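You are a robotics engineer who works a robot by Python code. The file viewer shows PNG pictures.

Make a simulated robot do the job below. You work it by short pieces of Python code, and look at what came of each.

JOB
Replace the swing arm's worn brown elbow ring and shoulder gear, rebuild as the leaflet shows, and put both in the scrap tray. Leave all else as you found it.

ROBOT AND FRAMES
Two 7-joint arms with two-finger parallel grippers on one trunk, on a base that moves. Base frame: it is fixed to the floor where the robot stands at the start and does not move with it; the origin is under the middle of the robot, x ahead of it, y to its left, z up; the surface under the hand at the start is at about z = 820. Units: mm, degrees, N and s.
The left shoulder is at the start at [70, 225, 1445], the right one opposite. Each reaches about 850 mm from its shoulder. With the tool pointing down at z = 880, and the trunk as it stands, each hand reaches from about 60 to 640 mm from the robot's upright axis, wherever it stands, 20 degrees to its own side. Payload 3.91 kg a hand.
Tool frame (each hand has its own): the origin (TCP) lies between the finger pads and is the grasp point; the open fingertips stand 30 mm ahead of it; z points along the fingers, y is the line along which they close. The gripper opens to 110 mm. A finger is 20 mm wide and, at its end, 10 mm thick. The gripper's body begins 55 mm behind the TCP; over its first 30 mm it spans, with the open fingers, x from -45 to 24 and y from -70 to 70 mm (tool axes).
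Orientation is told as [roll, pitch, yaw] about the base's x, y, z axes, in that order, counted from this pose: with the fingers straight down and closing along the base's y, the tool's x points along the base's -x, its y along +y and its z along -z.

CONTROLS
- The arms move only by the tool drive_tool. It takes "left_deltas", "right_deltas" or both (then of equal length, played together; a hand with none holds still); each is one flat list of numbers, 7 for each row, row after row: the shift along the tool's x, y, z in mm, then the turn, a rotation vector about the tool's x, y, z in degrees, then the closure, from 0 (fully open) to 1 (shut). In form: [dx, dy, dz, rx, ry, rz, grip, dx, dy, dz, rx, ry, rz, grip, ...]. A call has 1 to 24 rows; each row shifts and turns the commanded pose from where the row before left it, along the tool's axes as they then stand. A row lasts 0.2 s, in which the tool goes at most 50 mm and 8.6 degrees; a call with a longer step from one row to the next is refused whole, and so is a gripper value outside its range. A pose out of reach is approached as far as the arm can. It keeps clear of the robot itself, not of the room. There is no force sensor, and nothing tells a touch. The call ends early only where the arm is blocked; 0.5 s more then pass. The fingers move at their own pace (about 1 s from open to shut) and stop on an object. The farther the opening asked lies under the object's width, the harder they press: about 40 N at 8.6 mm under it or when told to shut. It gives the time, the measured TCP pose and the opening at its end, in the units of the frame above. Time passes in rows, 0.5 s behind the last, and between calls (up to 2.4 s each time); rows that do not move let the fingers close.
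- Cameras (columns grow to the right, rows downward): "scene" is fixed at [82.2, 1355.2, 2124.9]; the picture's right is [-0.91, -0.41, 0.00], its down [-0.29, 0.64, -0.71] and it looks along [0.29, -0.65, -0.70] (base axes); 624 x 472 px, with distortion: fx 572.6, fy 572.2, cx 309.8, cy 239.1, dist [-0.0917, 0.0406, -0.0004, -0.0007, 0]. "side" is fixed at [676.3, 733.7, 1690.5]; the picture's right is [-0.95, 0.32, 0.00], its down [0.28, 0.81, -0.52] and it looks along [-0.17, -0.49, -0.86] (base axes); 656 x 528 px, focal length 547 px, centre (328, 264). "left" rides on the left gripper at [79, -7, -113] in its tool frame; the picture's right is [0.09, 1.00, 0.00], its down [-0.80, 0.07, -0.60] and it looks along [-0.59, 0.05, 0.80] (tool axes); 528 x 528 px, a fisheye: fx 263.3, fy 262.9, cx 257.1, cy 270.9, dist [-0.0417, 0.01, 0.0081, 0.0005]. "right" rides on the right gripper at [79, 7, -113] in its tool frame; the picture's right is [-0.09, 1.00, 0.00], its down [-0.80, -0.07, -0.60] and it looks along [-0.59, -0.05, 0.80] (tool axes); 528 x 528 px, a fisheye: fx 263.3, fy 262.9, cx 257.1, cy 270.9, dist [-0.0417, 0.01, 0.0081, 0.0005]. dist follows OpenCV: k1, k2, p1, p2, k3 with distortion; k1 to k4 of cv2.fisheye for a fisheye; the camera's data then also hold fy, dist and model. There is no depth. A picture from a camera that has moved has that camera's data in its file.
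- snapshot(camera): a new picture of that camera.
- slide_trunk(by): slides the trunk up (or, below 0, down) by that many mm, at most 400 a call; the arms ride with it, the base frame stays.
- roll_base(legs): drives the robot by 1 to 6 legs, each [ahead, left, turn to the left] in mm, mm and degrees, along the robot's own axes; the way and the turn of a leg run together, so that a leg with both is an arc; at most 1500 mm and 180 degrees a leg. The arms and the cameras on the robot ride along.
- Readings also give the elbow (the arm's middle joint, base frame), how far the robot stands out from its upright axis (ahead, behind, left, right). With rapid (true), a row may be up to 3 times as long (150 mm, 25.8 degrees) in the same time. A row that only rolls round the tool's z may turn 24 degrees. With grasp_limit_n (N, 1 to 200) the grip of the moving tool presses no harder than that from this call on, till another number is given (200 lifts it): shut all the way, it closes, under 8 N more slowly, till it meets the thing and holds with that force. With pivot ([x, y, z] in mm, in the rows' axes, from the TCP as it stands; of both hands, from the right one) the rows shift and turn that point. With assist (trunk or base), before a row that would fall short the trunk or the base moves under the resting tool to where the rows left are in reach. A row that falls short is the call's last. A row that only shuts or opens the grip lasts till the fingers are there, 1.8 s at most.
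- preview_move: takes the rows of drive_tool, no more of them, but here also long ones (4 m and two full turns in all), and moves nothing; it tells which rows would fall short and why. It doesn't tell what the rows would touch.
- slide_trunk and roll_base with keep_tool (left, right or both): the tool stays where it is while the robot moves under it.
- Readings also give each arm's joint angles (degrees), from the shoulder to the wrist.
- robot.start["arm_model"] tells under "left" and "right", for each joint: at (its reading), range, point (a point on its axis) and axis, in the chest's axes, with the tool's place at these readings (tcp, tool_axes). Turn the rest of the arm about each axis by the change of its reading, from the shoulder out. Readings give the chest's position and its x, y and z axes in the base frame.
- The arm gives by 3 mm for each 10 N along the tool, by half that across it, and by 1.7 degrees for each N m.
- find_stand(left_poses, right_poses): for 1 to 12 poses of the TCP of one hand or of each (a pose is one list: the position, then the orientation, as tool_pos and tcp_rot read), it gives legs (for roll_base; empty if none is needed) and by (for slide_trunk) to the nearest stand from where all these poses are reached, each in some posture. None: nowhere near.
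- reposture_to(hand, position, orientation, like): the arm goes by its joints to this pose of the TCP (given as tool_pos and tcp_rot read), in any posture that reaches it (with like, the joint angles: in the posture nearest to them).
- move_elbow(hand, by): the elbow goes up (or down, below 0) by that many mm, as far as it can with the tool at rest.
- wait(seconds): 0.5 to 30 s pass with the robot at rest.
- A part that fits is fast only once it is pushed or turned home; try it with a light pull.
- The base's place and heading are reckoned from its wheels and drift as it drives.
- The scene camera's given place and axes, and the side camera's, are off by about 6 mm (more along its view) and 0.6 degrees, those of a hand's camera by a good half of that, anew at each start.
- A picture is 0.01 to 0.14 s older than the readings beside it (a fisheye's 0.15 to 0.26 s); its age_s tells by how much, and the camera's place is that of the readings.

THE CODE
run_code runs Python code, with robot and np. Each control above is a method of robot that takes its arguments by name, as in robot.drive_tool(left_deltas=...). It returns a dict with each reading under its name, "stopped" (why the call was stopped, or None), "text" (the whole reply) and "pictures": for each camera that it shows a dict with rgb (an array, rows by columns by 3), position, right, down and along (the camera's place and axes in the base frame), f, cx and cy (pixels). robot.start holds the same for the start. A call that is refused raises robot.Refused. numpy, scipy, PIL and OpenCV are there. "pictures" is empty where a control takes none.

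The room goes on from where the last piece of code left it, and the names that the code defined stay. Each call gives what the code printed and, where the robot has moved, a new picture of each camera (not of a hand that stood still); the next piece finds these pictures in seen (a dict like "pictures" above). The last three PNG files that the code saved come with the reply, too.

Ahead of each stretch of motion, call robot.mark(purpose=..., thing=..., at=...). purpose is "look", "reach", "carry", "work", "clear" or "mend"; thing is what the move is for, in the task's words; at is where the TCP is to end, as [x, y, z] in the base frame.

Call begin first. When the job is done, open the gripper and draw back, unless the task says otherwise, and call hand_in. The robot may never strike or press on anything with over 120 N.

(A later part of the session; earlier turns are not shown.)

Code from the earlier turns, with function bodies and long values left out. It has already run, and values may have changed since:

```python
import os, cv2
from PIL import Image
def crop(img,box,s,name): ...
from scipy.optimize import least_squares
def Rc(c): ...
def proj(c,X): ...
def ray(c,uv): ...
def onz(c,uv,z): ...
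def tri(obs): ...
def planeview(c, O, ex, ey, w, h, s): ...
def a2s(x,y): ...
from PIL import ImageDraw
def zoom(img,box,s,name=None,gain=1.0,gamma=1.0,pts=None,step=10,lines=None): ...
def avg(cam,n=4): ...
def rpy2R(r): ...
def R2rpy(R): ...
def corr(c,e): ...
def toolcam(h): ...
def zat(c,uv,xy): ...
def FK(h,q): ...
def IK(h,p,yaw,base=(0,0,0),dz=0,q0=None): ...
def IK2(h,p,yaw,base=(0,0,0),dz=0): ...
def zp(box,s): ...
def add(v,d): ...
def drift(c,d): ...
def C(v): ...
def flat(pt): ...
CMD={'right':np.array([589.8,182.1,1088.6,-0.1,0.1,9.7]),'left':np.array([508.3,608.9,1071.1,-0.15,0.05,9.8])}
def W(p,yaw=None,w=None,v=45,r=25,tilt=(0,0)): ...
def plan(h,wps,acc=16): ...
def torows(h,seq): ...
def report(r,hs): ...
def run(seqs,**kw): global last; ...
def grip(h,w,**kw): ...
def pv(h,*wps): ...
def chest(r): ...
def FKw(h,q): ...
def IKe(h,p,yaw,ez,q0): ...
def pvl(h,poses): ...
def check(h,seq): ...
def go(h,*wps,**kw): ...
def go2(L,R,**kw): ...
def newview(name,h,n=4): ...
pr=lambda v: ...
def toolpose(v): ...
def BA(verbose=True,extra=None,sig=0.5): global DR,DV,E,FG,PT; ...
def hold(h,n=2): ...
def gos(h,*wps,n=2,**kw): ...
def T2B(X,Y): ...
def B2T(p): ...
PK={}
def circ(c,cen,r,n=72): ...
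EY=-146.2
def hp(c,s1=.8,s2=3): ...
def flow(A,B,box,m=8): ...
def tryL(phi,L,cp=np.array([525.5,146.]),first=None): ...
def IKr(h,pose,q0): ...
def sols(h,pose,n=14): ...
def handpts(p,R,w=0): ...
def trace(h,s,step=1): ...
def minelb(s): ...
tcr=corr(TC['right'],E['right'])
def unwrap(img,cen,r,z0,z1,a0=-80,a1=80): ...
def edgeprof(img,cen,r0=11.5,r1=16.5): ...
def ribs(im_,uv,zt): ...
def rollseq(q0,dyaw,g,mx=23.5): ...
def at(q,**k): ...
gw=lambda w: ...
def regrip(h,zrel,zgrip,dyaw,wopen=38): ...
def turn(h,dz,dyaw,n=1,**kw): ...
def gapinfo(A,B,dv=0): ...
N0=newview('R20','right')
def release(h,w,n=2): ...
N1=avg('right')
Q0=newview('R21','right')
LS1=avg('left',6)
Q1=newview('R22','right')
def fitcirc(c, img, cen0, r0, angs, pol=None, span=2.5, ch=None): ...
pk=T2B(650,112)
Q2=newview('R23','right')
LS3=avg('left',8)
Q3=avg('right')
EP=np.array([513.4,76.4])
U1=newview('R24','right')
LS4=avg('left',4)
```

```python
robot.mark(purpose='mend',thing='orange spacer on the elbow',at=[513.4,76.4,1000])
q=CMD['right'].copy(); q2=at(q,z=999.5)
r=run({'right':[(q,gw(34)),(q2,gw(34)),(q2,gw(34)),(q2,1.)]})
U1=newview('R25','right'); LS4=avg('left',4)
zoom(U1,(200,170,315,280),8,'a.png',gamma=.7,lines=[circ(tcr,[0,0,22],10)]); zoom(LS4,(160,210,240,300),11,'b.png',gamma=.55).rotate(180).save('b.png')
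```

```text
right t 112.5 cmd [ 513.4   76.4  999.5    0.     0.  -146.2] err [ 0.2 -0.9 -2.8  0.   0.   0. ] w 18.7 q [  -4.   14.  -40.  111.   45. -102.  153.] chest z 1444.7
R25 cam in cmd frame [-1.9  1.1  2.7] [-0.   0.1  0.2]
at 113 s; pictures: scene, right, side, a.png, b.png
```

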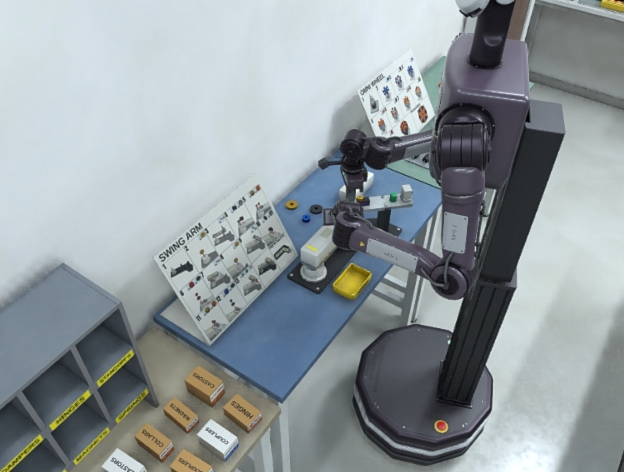

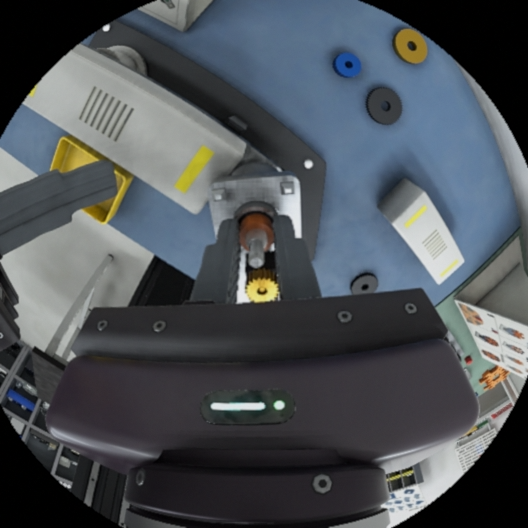

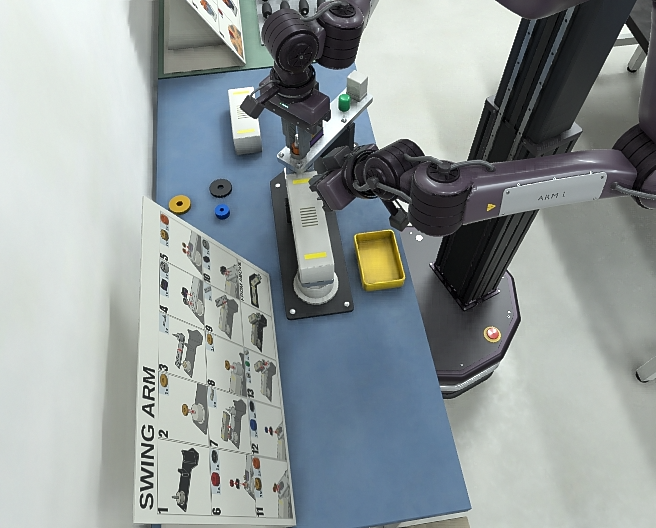

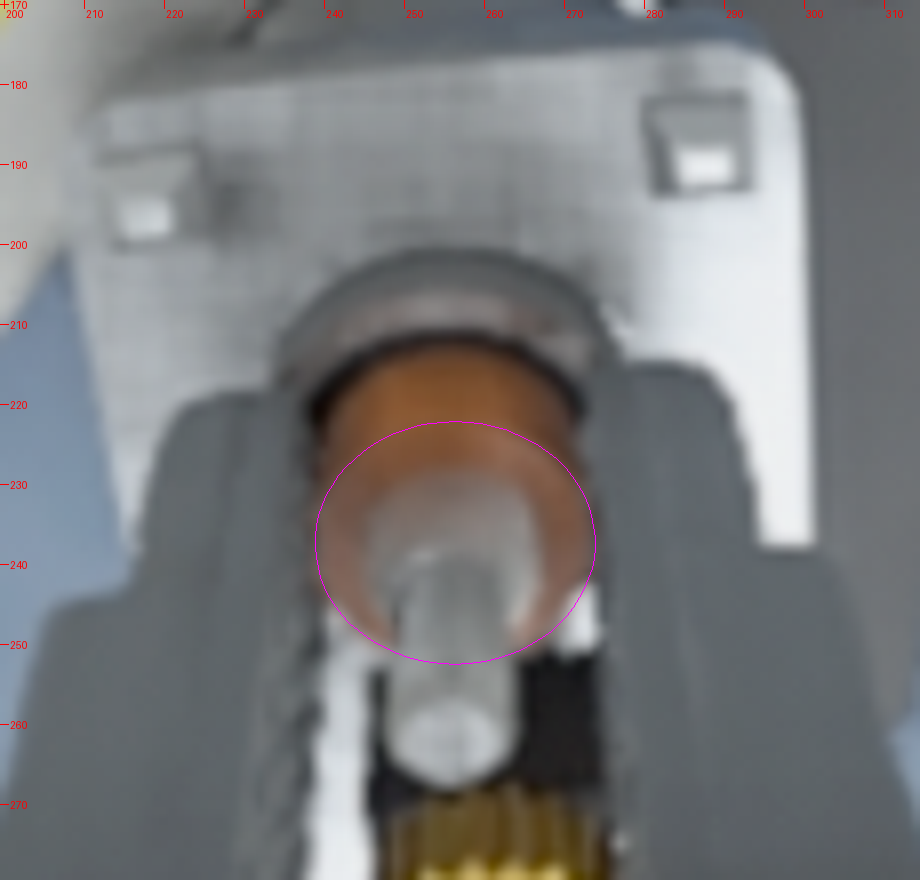

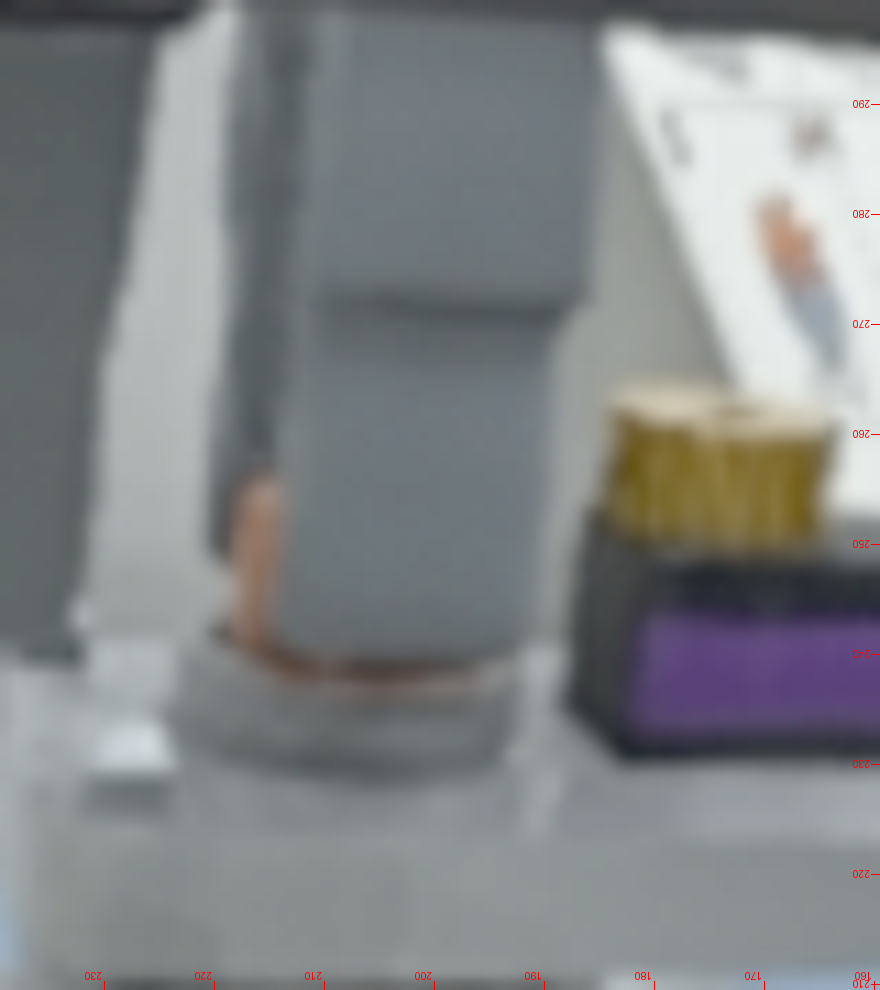

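```python
pk=T2B(648,55)
robot.mark(purpose='carry',thing='orange spacer',at=[float(pk[0]),float(pk[1]),854])
r=gos('right',W([None,None,1052],v=14,r=8),W([pk[0],pk[1],1030],-135,r=60),W([pk[0],pk[1],872],-135,r=5),W([pk[0],pk[1],854.5],-135,v=9))
PK['spacer']=CMD['right'].copy(); U2=newview('R26','right'); LS5=avg('left',8)
zoom(U2,(200,180,315,270),9,'a.png',gamma=.7,lines=[circ(tcr,[0,0,22],10),circ(tcr,[0,0,22],6.2)])
zoom(LS5,(160,210,240,300),11,'b.png',gamma=.55).rotate(180).save('b.png')
zoom(avg('side',8),(265,60,385,200),8,'c.png',gamma=.9)
```

```text
right t 116.2 cmd [ 647.5  -60.6  854.5    0.     0.  -135. ] err [ 1.1  1.5 -1.7  0.2  0.1 -0.2] w 18.7 q [  8.  -7.   9.  70.  31. -74. 107.] chest z 1443.3
R26 cam in cmd frame [-0.3 -0.   0.5] [-0.1 -0.  -0.1]
at 116 s; pictures: scene, right, side, a.png, b.png, c.png
```

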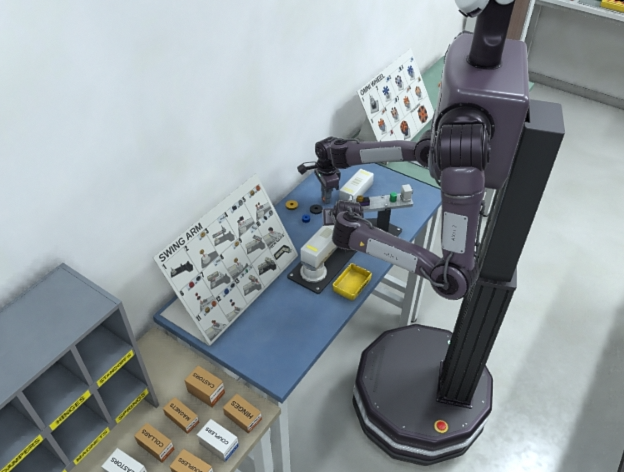

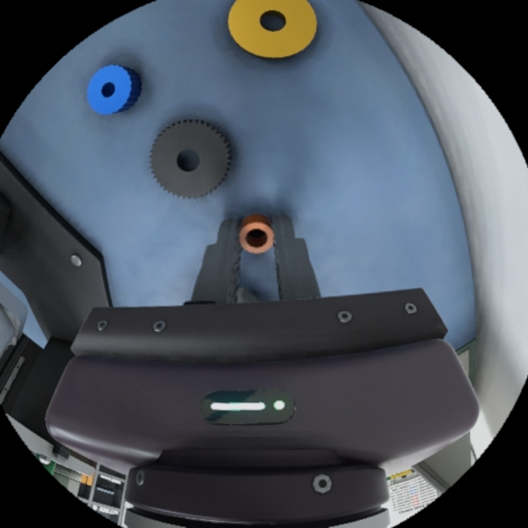

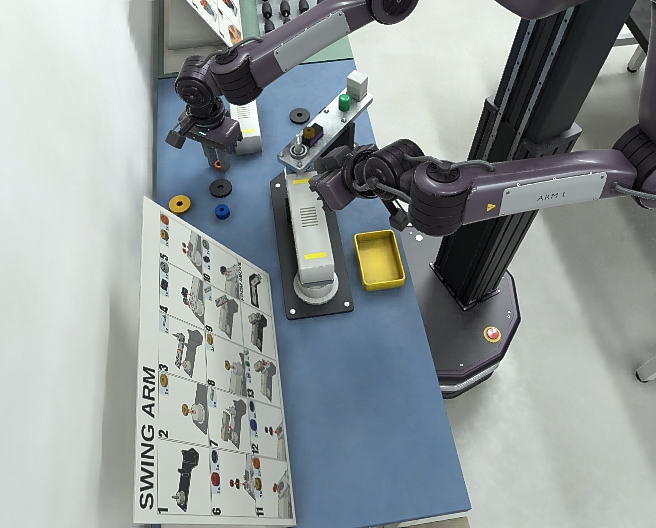

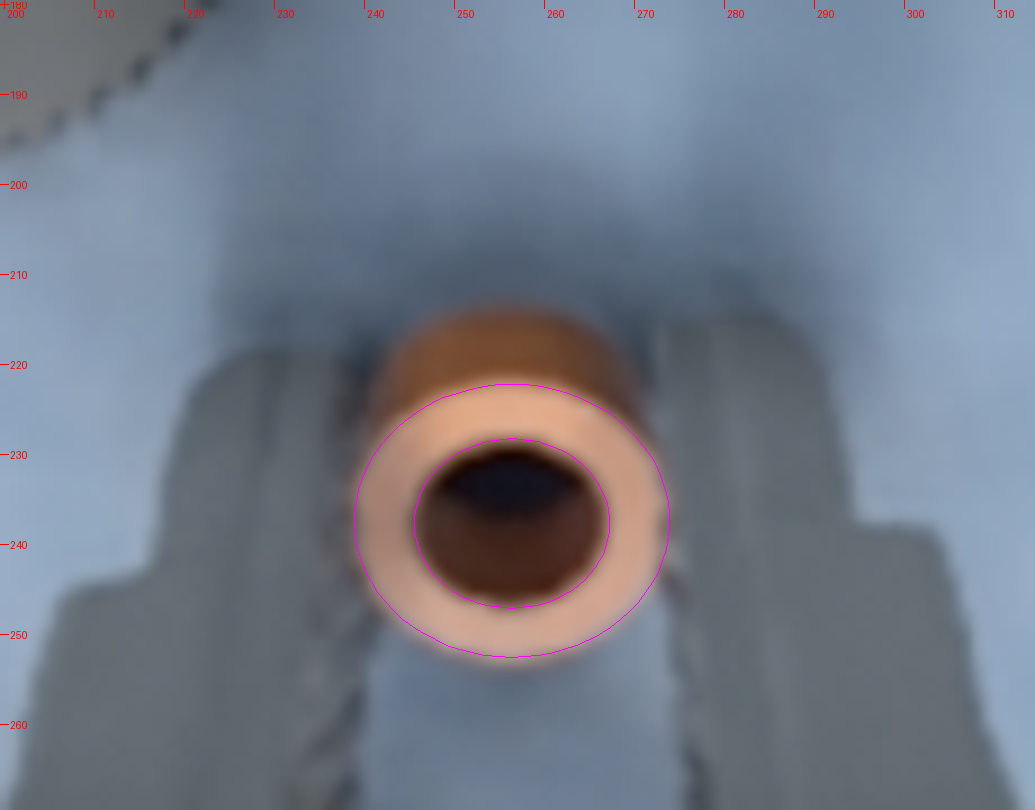

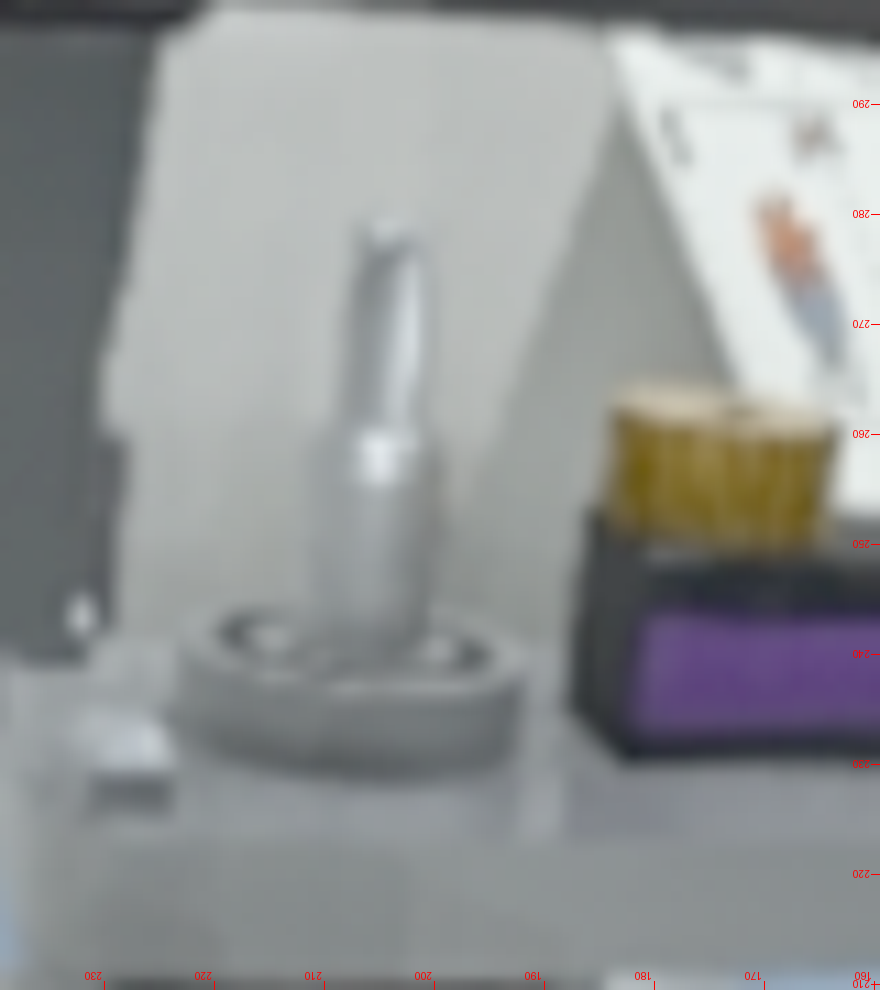

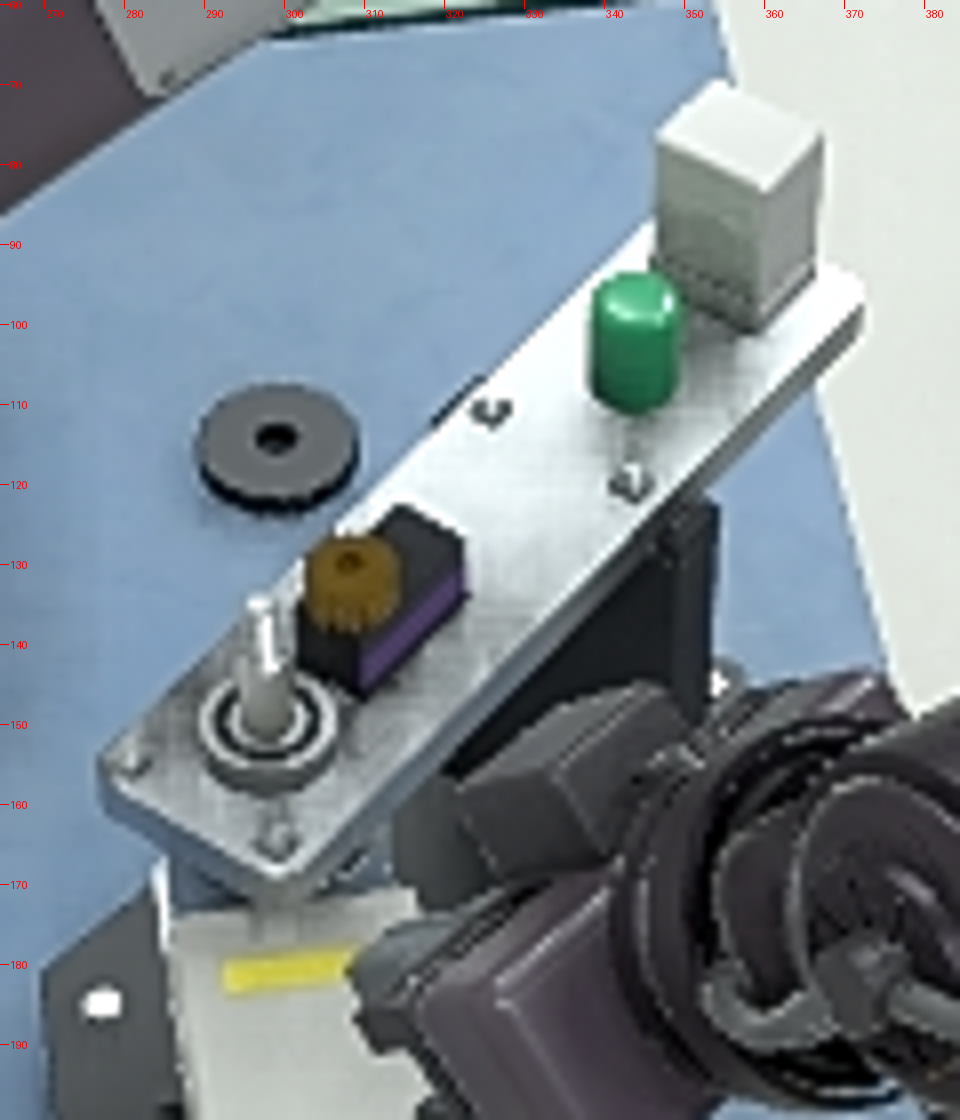

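```python
robot.mark(purpose='clear',thing='orange spacer',at=[float(pk[0]),float(pk[1]),890])
r=release('right',36); U3=avg('right'); print('spacer moved',flow(U2,U3,(242,210,270,255)))
fa=np.array([np.cos(np.radians(34.1)),np.sin(np.radians(34.1))]); LG=np.array([513.0,76.2])-75*fa; print(LG)
robot.mark(purpose='reach',thing='forearm link',at=[float(LG[0]),float(LG[1]),977])
r=gos('right',W([None,None,905],r=15),W([600,-38,1030],-139,w=76,r=60),W([LG[0],LG[1],1030],EY,r=14),W([LG[0],LG[1],1000],EY,v=15))
K0=newview('R27','right')
def tview(img,z,x0=110,x1=-40,y=45,s=7,c=None,gamma=.8):
    c=dict(c or tcr); c['rgb']=img['rgb']
    a=planeview(c,(x0,-y,z),(0,1,0),(-1,0,0),2*y,x0-x1,s); im=Image.fromarray(((a/255.)**gamma*255).astype(np.uint8)); d=ImageDraw.Draw(im)
    for yy in range(-y//10*10,y+1,10): d.line([((yy+y)*s,0),((yy+y)*s,im.height if yy==0 else 8)],fill=(255,0,0)); d.text(((yy+y)*s+2,8),str(yy),fill=(255,0,0))
    for xx in range(x1//10*10,x0+1,10): d.line([(0,(x0-xx)*s),(im.width if xx==0 else 8,(x0-xx)*s)],fill=(255,0,0)); d.text((10,(x0-xx)*s-5),str(xx),fill=(255,0,0))
    return im
zoom(K0,(170,50,345,310),5,'a.png',gamma=.9)
tview(K0,999-954.5,120,-70,s=6).save('b.png')
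```

```text
right t 117.2 cmd [ 647.5  -60.6  854.5    0.     0.  -135. ] err [-0.1  2.4 -1.7  0.1  0.  -0.2] w 35.7 q [  8.  -7.   8.  70.  31. -74. 107.] chest z 1443.3
spacer moved ([0.71, 0.7], 0.97)
[450.9  34.2]
right t 120.5 cmd [ 450.9   34.2 1000.     0.     0.  -146.2] err [ 0.  -0.1 -2.3  0.   0.   0.2] w 75.4 q [-16.  23. -41. 123.  49. -98. 152.] chest z 1445.0
R27 cam in cmd frame [-1.6  0.6  2. ] [-0.1 -0.1  0.2]
at 121 s; pictures: scene, right, side, a.png, b.png
```

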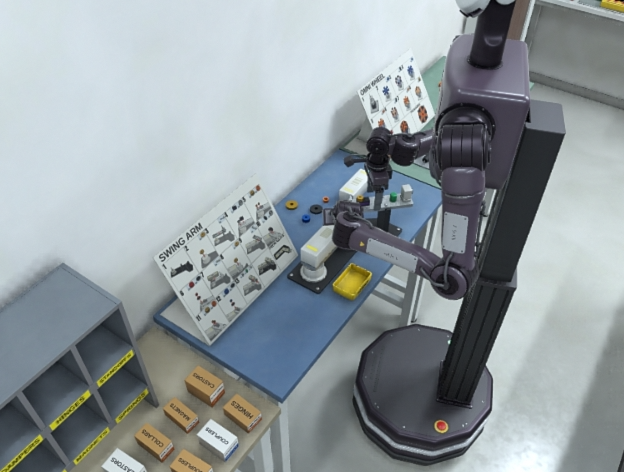

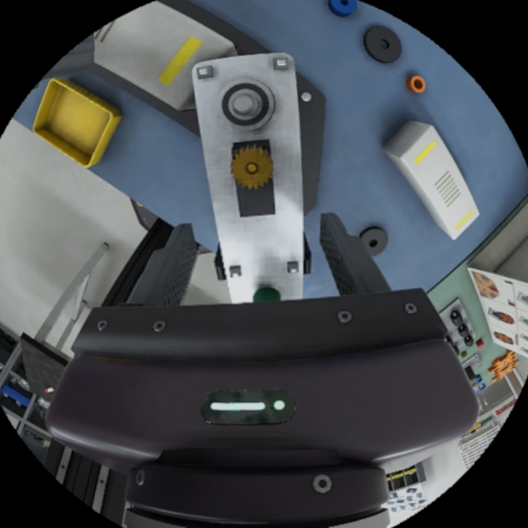

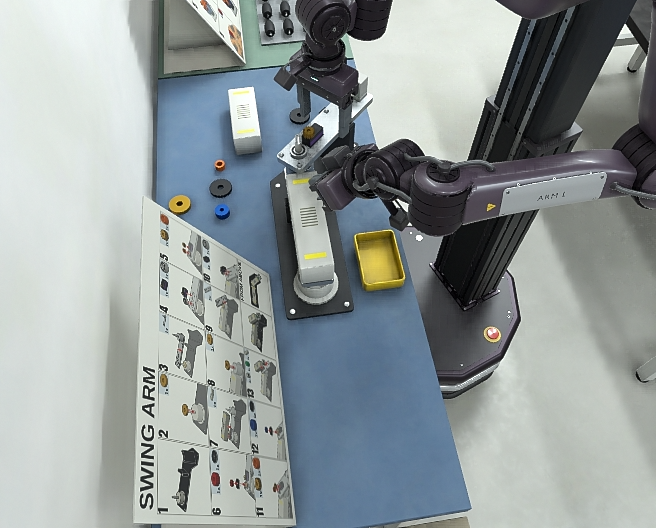

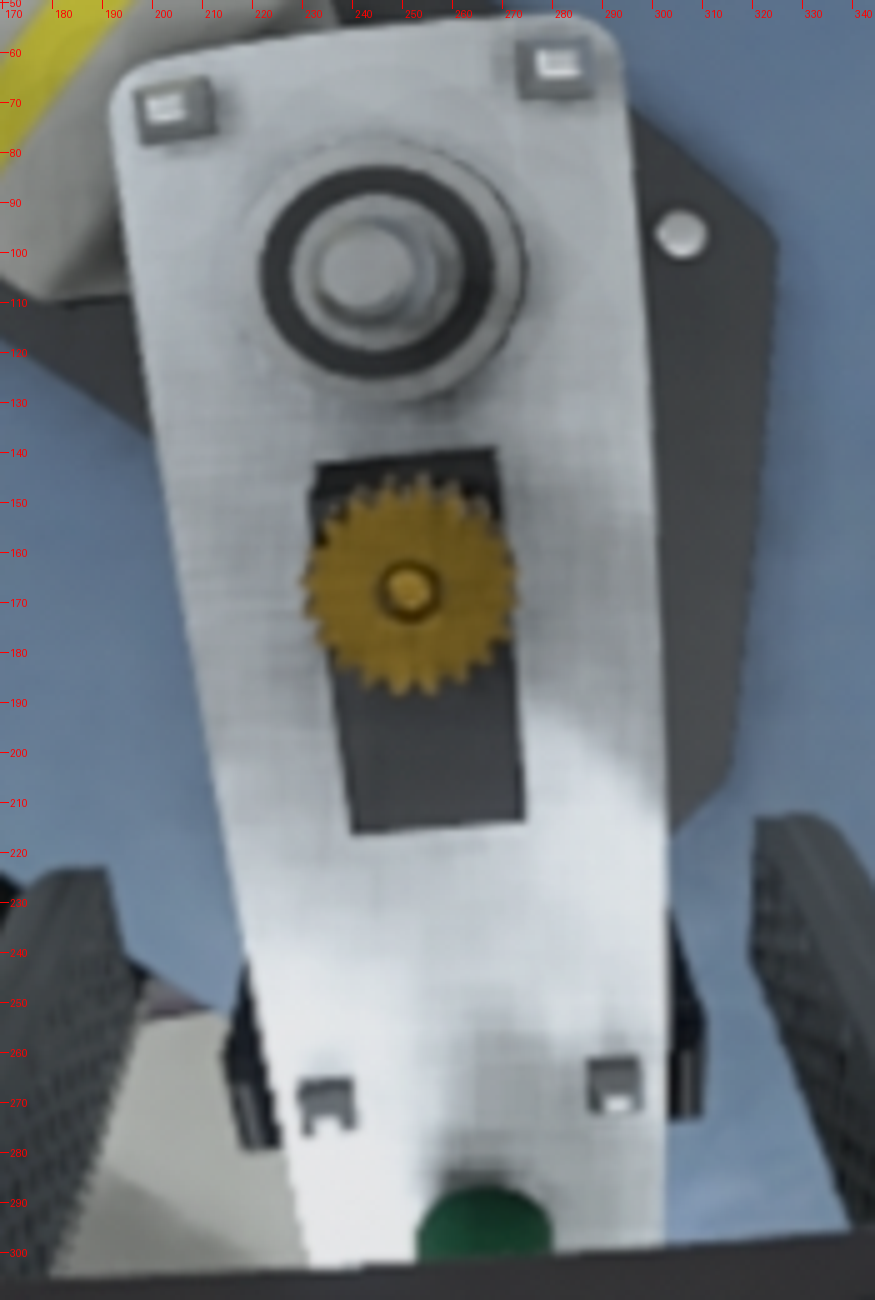

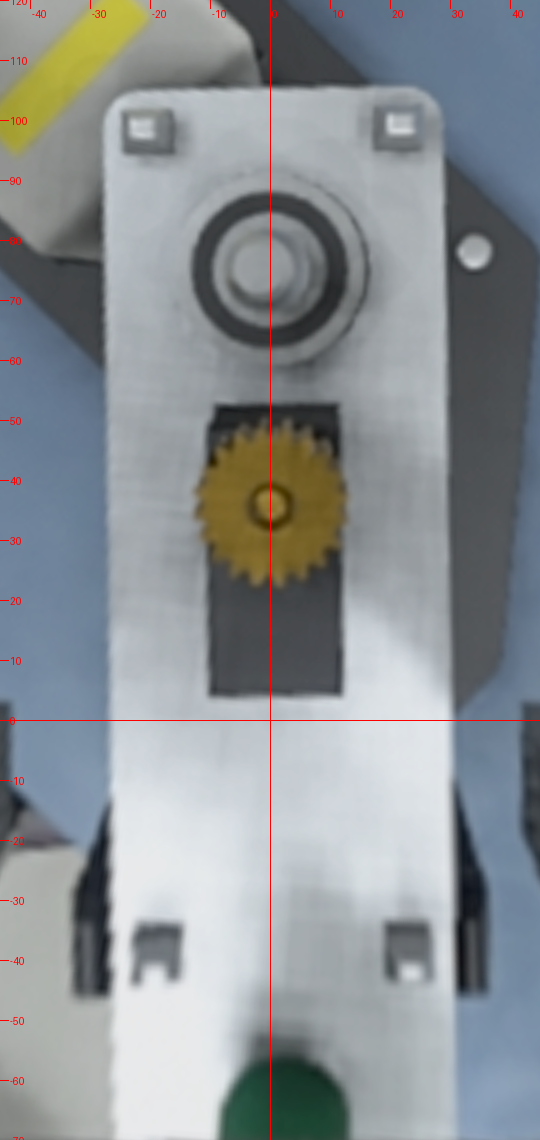

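```python
LY=-145.7; LGc=np.array([451.7,33.0,977.8])
r=go('right',W(LGc,LY,v=14))
r=grip('right',0); K1=newview('R28','right'); LS6=avg('left',4)
robot.mark(purpose='carry',thing='forearm link',at=[451.7,33.0,1050])
r=gos('right',W([None,None,1000],v=7))
K2=newview('R29','right'); LS7=avg('left',4)
print('slip',flow(K1,K2,(225,140,280,230)),flow(K1,K2,(180,30,300,85)))
im=Image.new('RGB',(1600,900)); im.paste(zoom(LS6,(80,190,240,280),10,gamma=.55).rotate(180).resize((800,450)),(0,0)); im.paste(zoom(LS7,(40,190,240,300),8,gamma=.55).rotate(180),(0,20)); im.save('a.png')
im=Image.new('RGB',(1400,1160)); im.paste(zoom(K1,(165,20,340,310),4,gamma=.9),(0,0)); im.paste(zoom(K2,(165,20,340,310),4,gamma=.9),(700,0)); im.save('b.png')
```

```text
right t 121.5 cmd [ 451.7   33.   977.8    0.     0.  -145.7] err [-1.5  0.7 -2.3  0.  -0.1  0. ] w 75.4 q [-18.  20. -38. 119.  49. -94. 148.] chest z 1445.0
right t 122.7 cmd [ 451.7   33.   977.8    0.     0.  -145.7] err [-0.9 -1.3 -1.3  0.  -0.2  0. ] w 55.8 q [-18.  20. -38. 119.  49. -94. 148.] chest z 1445.0
R28 cam in cmd frame [-1.5 -0.7  0.4] [0.3 0.1 0.2]
right t 124.0 cmd [ 451.7   33.  1000.     0.     0.  -145.7] err [-0.2 -1.3 -1.6  0.   0.   0.1] w 55.8 q [-16.  23. -40. 123.  49. -98. 152.] chest z 1444.9
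R29 cam in cmd frame [-1.3  0.8  1. ] [-0.1 -0.   0.3]
slip ([0.05, -0.07], 0.93) ([-0.05, 0.04], 0.8)
at 124 s; pictures: scene, right, side, a.png, b.png
```

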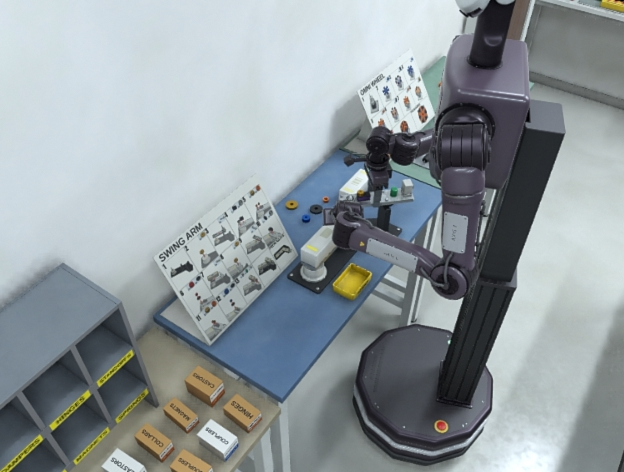

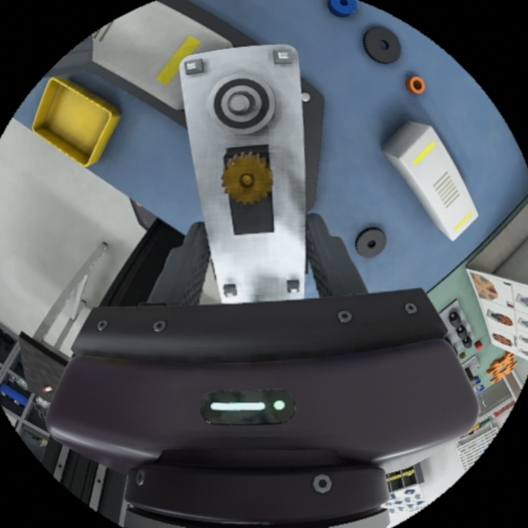

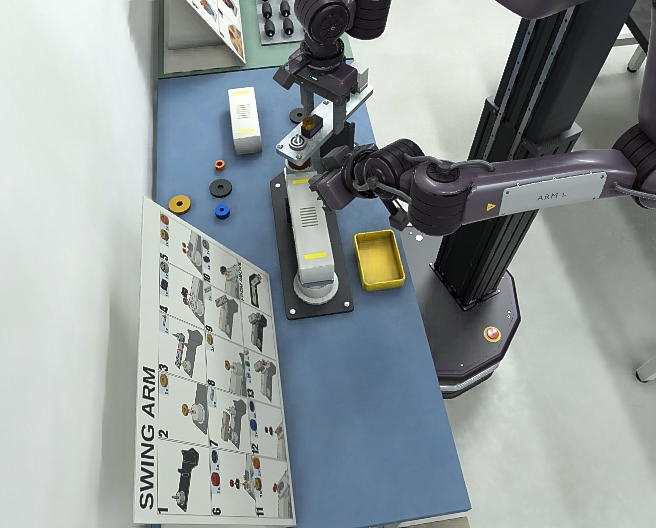

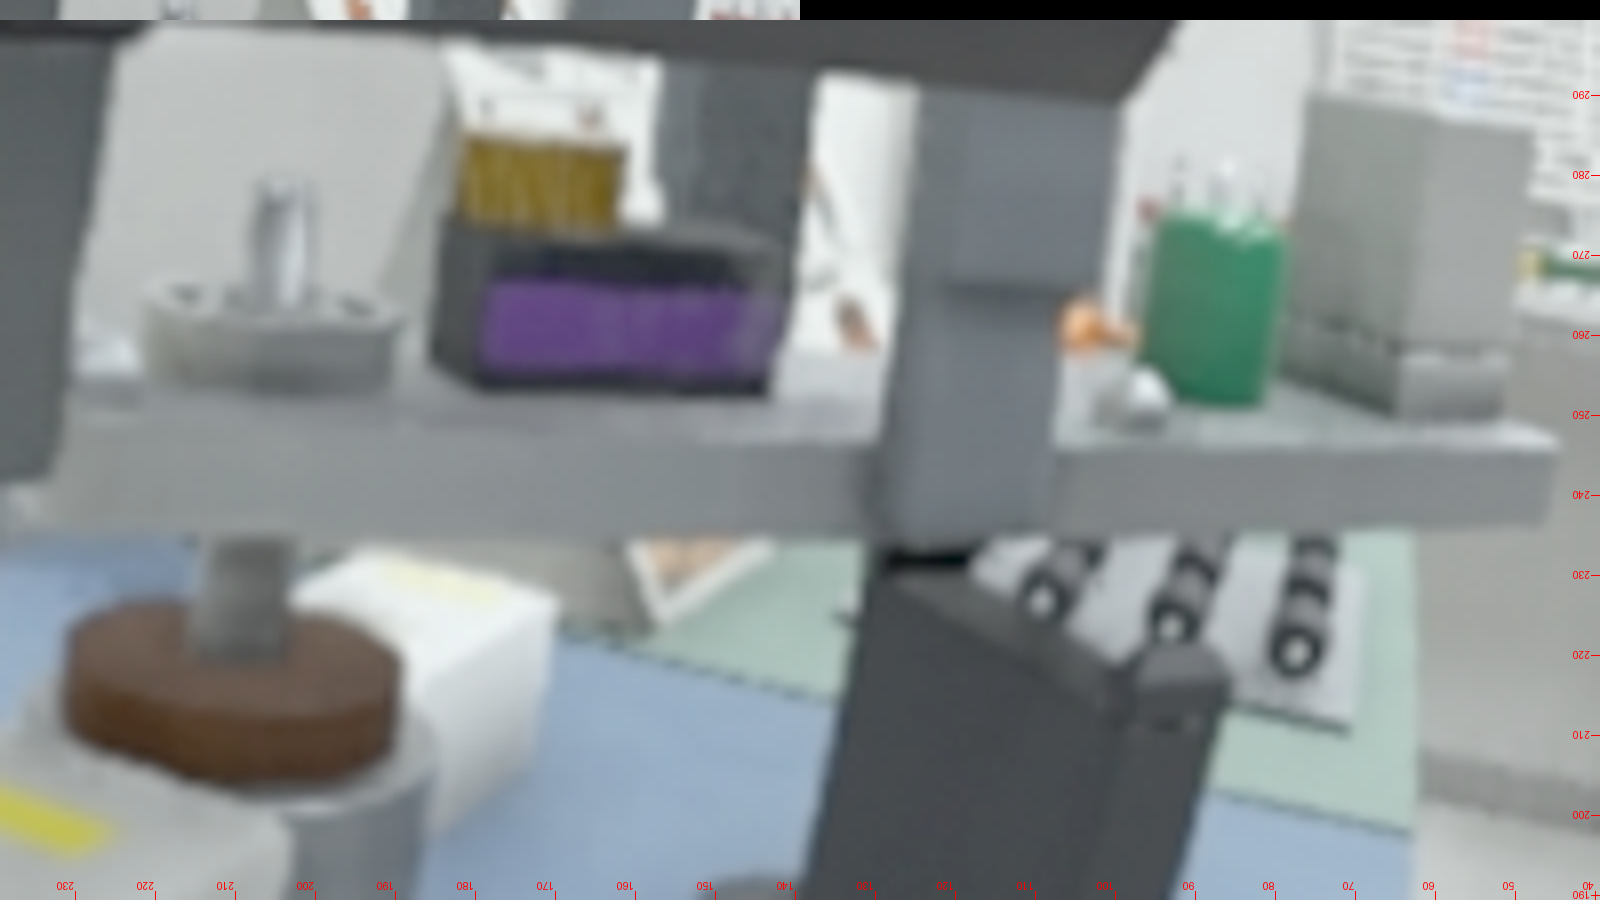

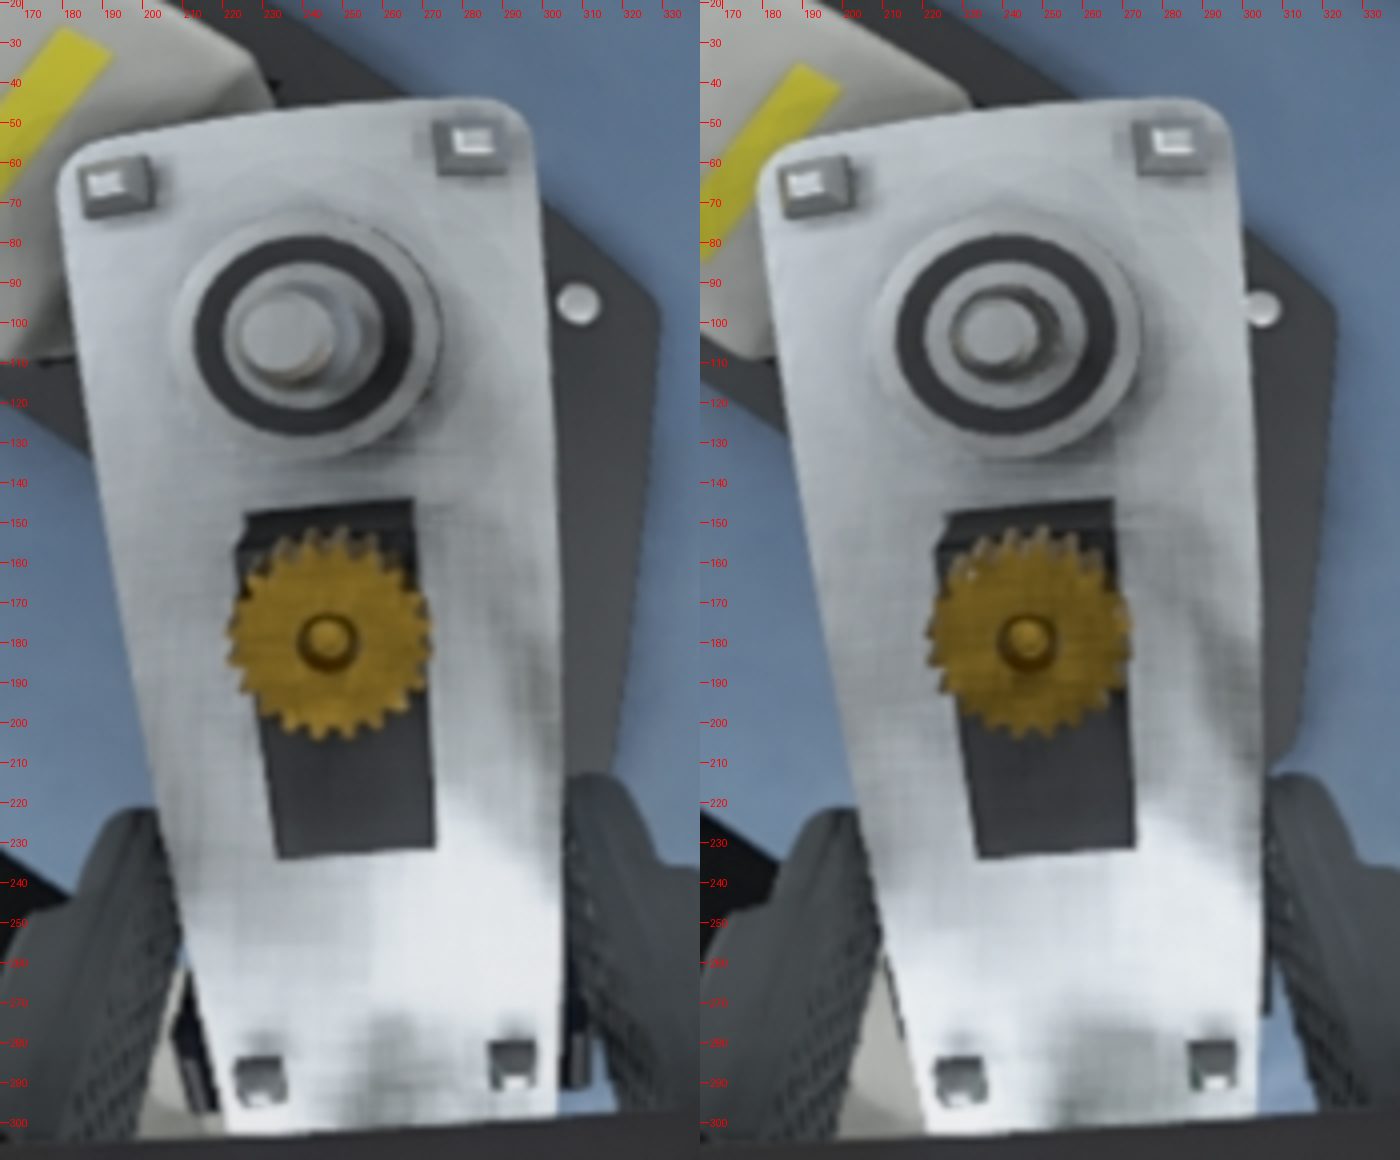

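```python
pk=T2B(690,-85); print(pk)
robot.mark(purpose='carry',thing='forearm link',at=[float(pk[0]),float(pk[1]),852])
r=gos('right',W([None,None,1056],v=12,r=10),W([pk[0],pk[1],1020],-100,r=70,v=36),W([pk[0],pk[1],872],-100,r=5,v=36),W([pk[0],pk[1],852.3],-100,v=8))
PK['link']=CMD['right'].copy(); K3=newview('R30','right'); LS8=avg('left',8)
print('slip',flow(K1,K3,(225,140,280,230)),flow(K1,K3,(205,70,275,135)))
zoom(K3,(165,20,340,310),4,'a.png',gamma=.9); zoom(LS8,(150,180,260,300),9,'b.png',gamma=.55).rotate(180).save('b.png')
```

```text
[ 664.  -205.8]
right t 128.9 cmd [ 664.  -205.8  852.3    0.     0.  -100. ] err [ 0.8 -0.5  5.7 -0.1 -0.2 -0.1] w 55.8 q [ 14.  -0.  28.  63.  26. -74.  58.] chest z 1445.3
R30 cam in cmd frame [ 0.1  0.6 -6.6] [ 0.1  0.1 -0. ]
slip ([0.33, -2.37], 0.75) ([2.21, -0.09], 0.57)
at 129 s; pictures: scene, right, side, a.png, b.png
```

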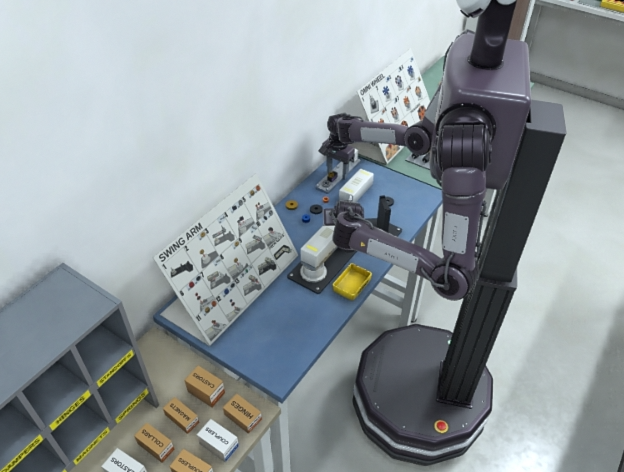

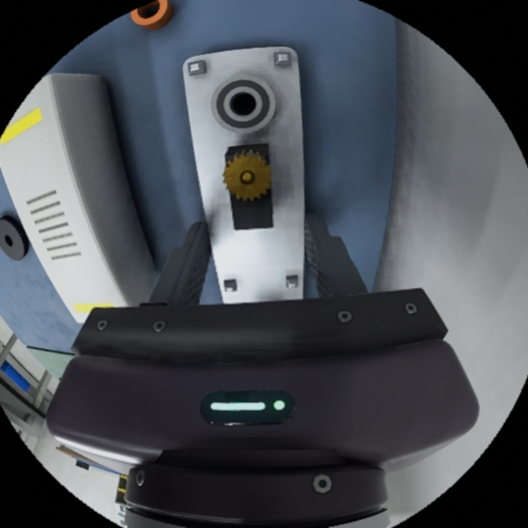

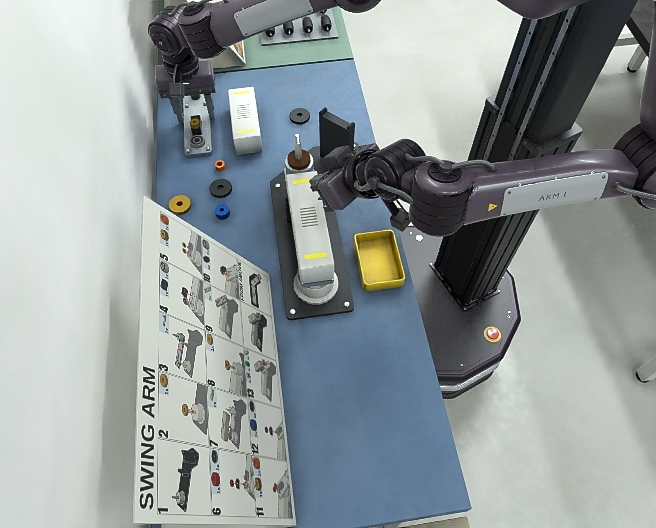

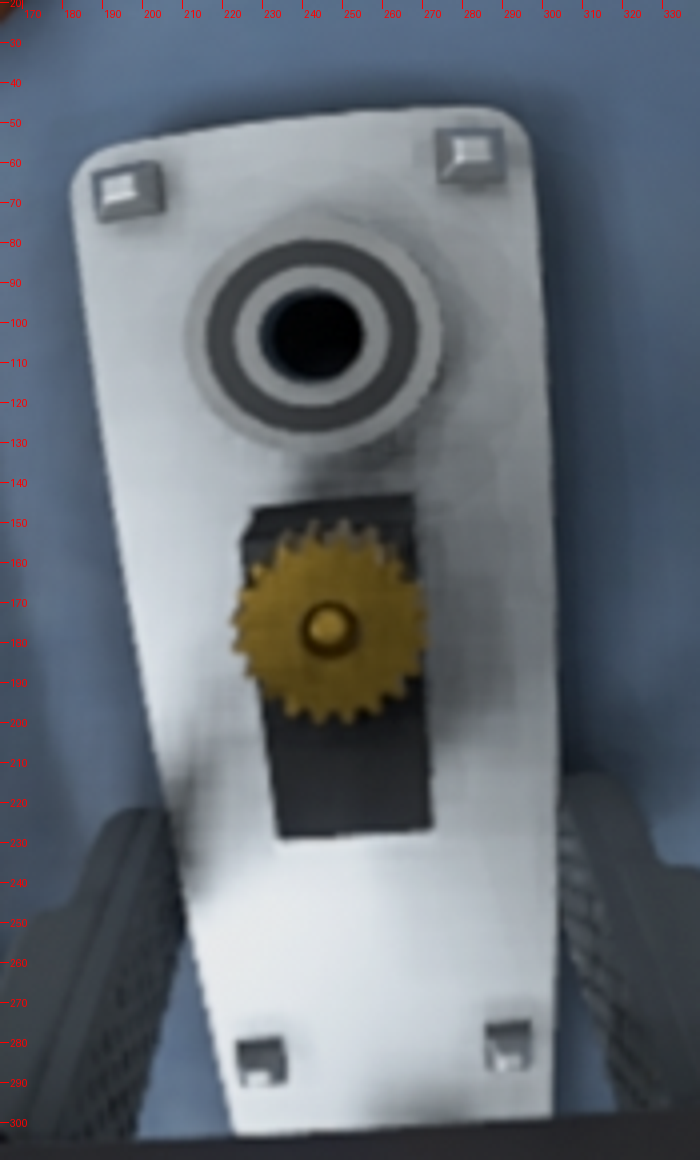

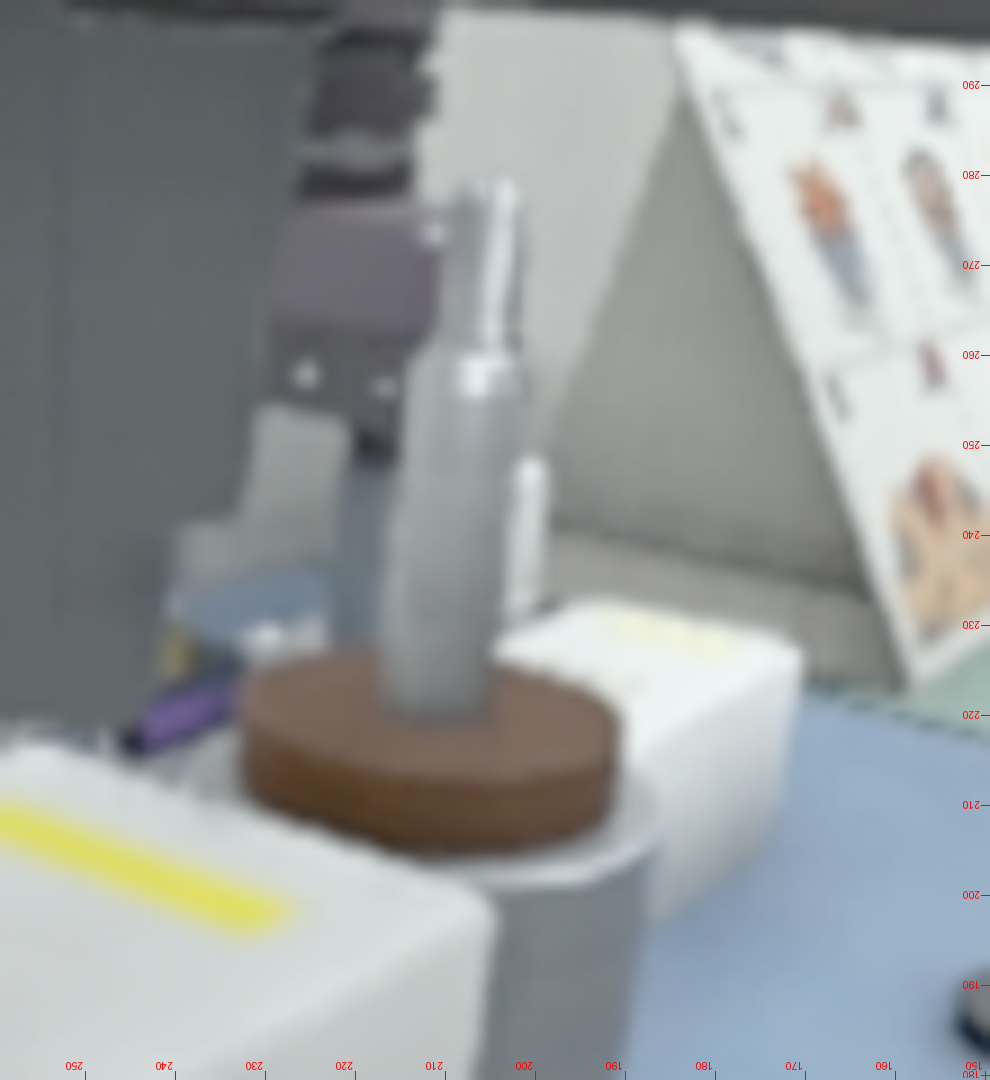

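```python
q=at(CMD['right'],z=858.5)
robot.mark(purpose='clear',thing='forearm link',at=[float(pk[0]),float(pk[1]),900])
r=run({'right':[(q,1.),(q,1.),(q,gw(76)),(q,gw(76))]}); PK['link']=CMD['right'].copy()
K4=newview('R31','right')
print(flow(K3,K4,(225,140,280,230)),flow(K3,K4,(205,70,275,135)),'cover',flow(K3,K4,(20,180,90,270)))
im=Image.new('RGB',(1400,1160)); im.paste(zoom(K3,(165,20,340,310),4,gamma=.9),(0,0)); im.paste(zoom(K4,(165,20,340,310),4,gamma=.9),(700,0)); im.save('a.png')
zoom(avg('side',8),(160,60,280,175),9,'b.png',gamma=.8); zoom(avg('scene',8),(300,130,385,205),12,'c.png',gamma=.8)
```

```text
right t 130.6 cmd [ 664.  -205.8  858.5    0.     0.  -100. ] err [ 1.4  1.8 -1.9 -0.2 -0.1 -0.1] w 75.5 q [ 14.  -0.  28.  64.  26. -74.  58.] chest z 1444.4
R31 cam in cmd frame [-0.8  1.3  2.1] [0.1 0.2 0. ]
([1.68, 1.36], 0.94) ([1.8, 0.56], 0.99) cover ([-0.35, 1.41], 0.99)
at 131 s; pictures: scene, right, side, a.png, b.png, c.png
```

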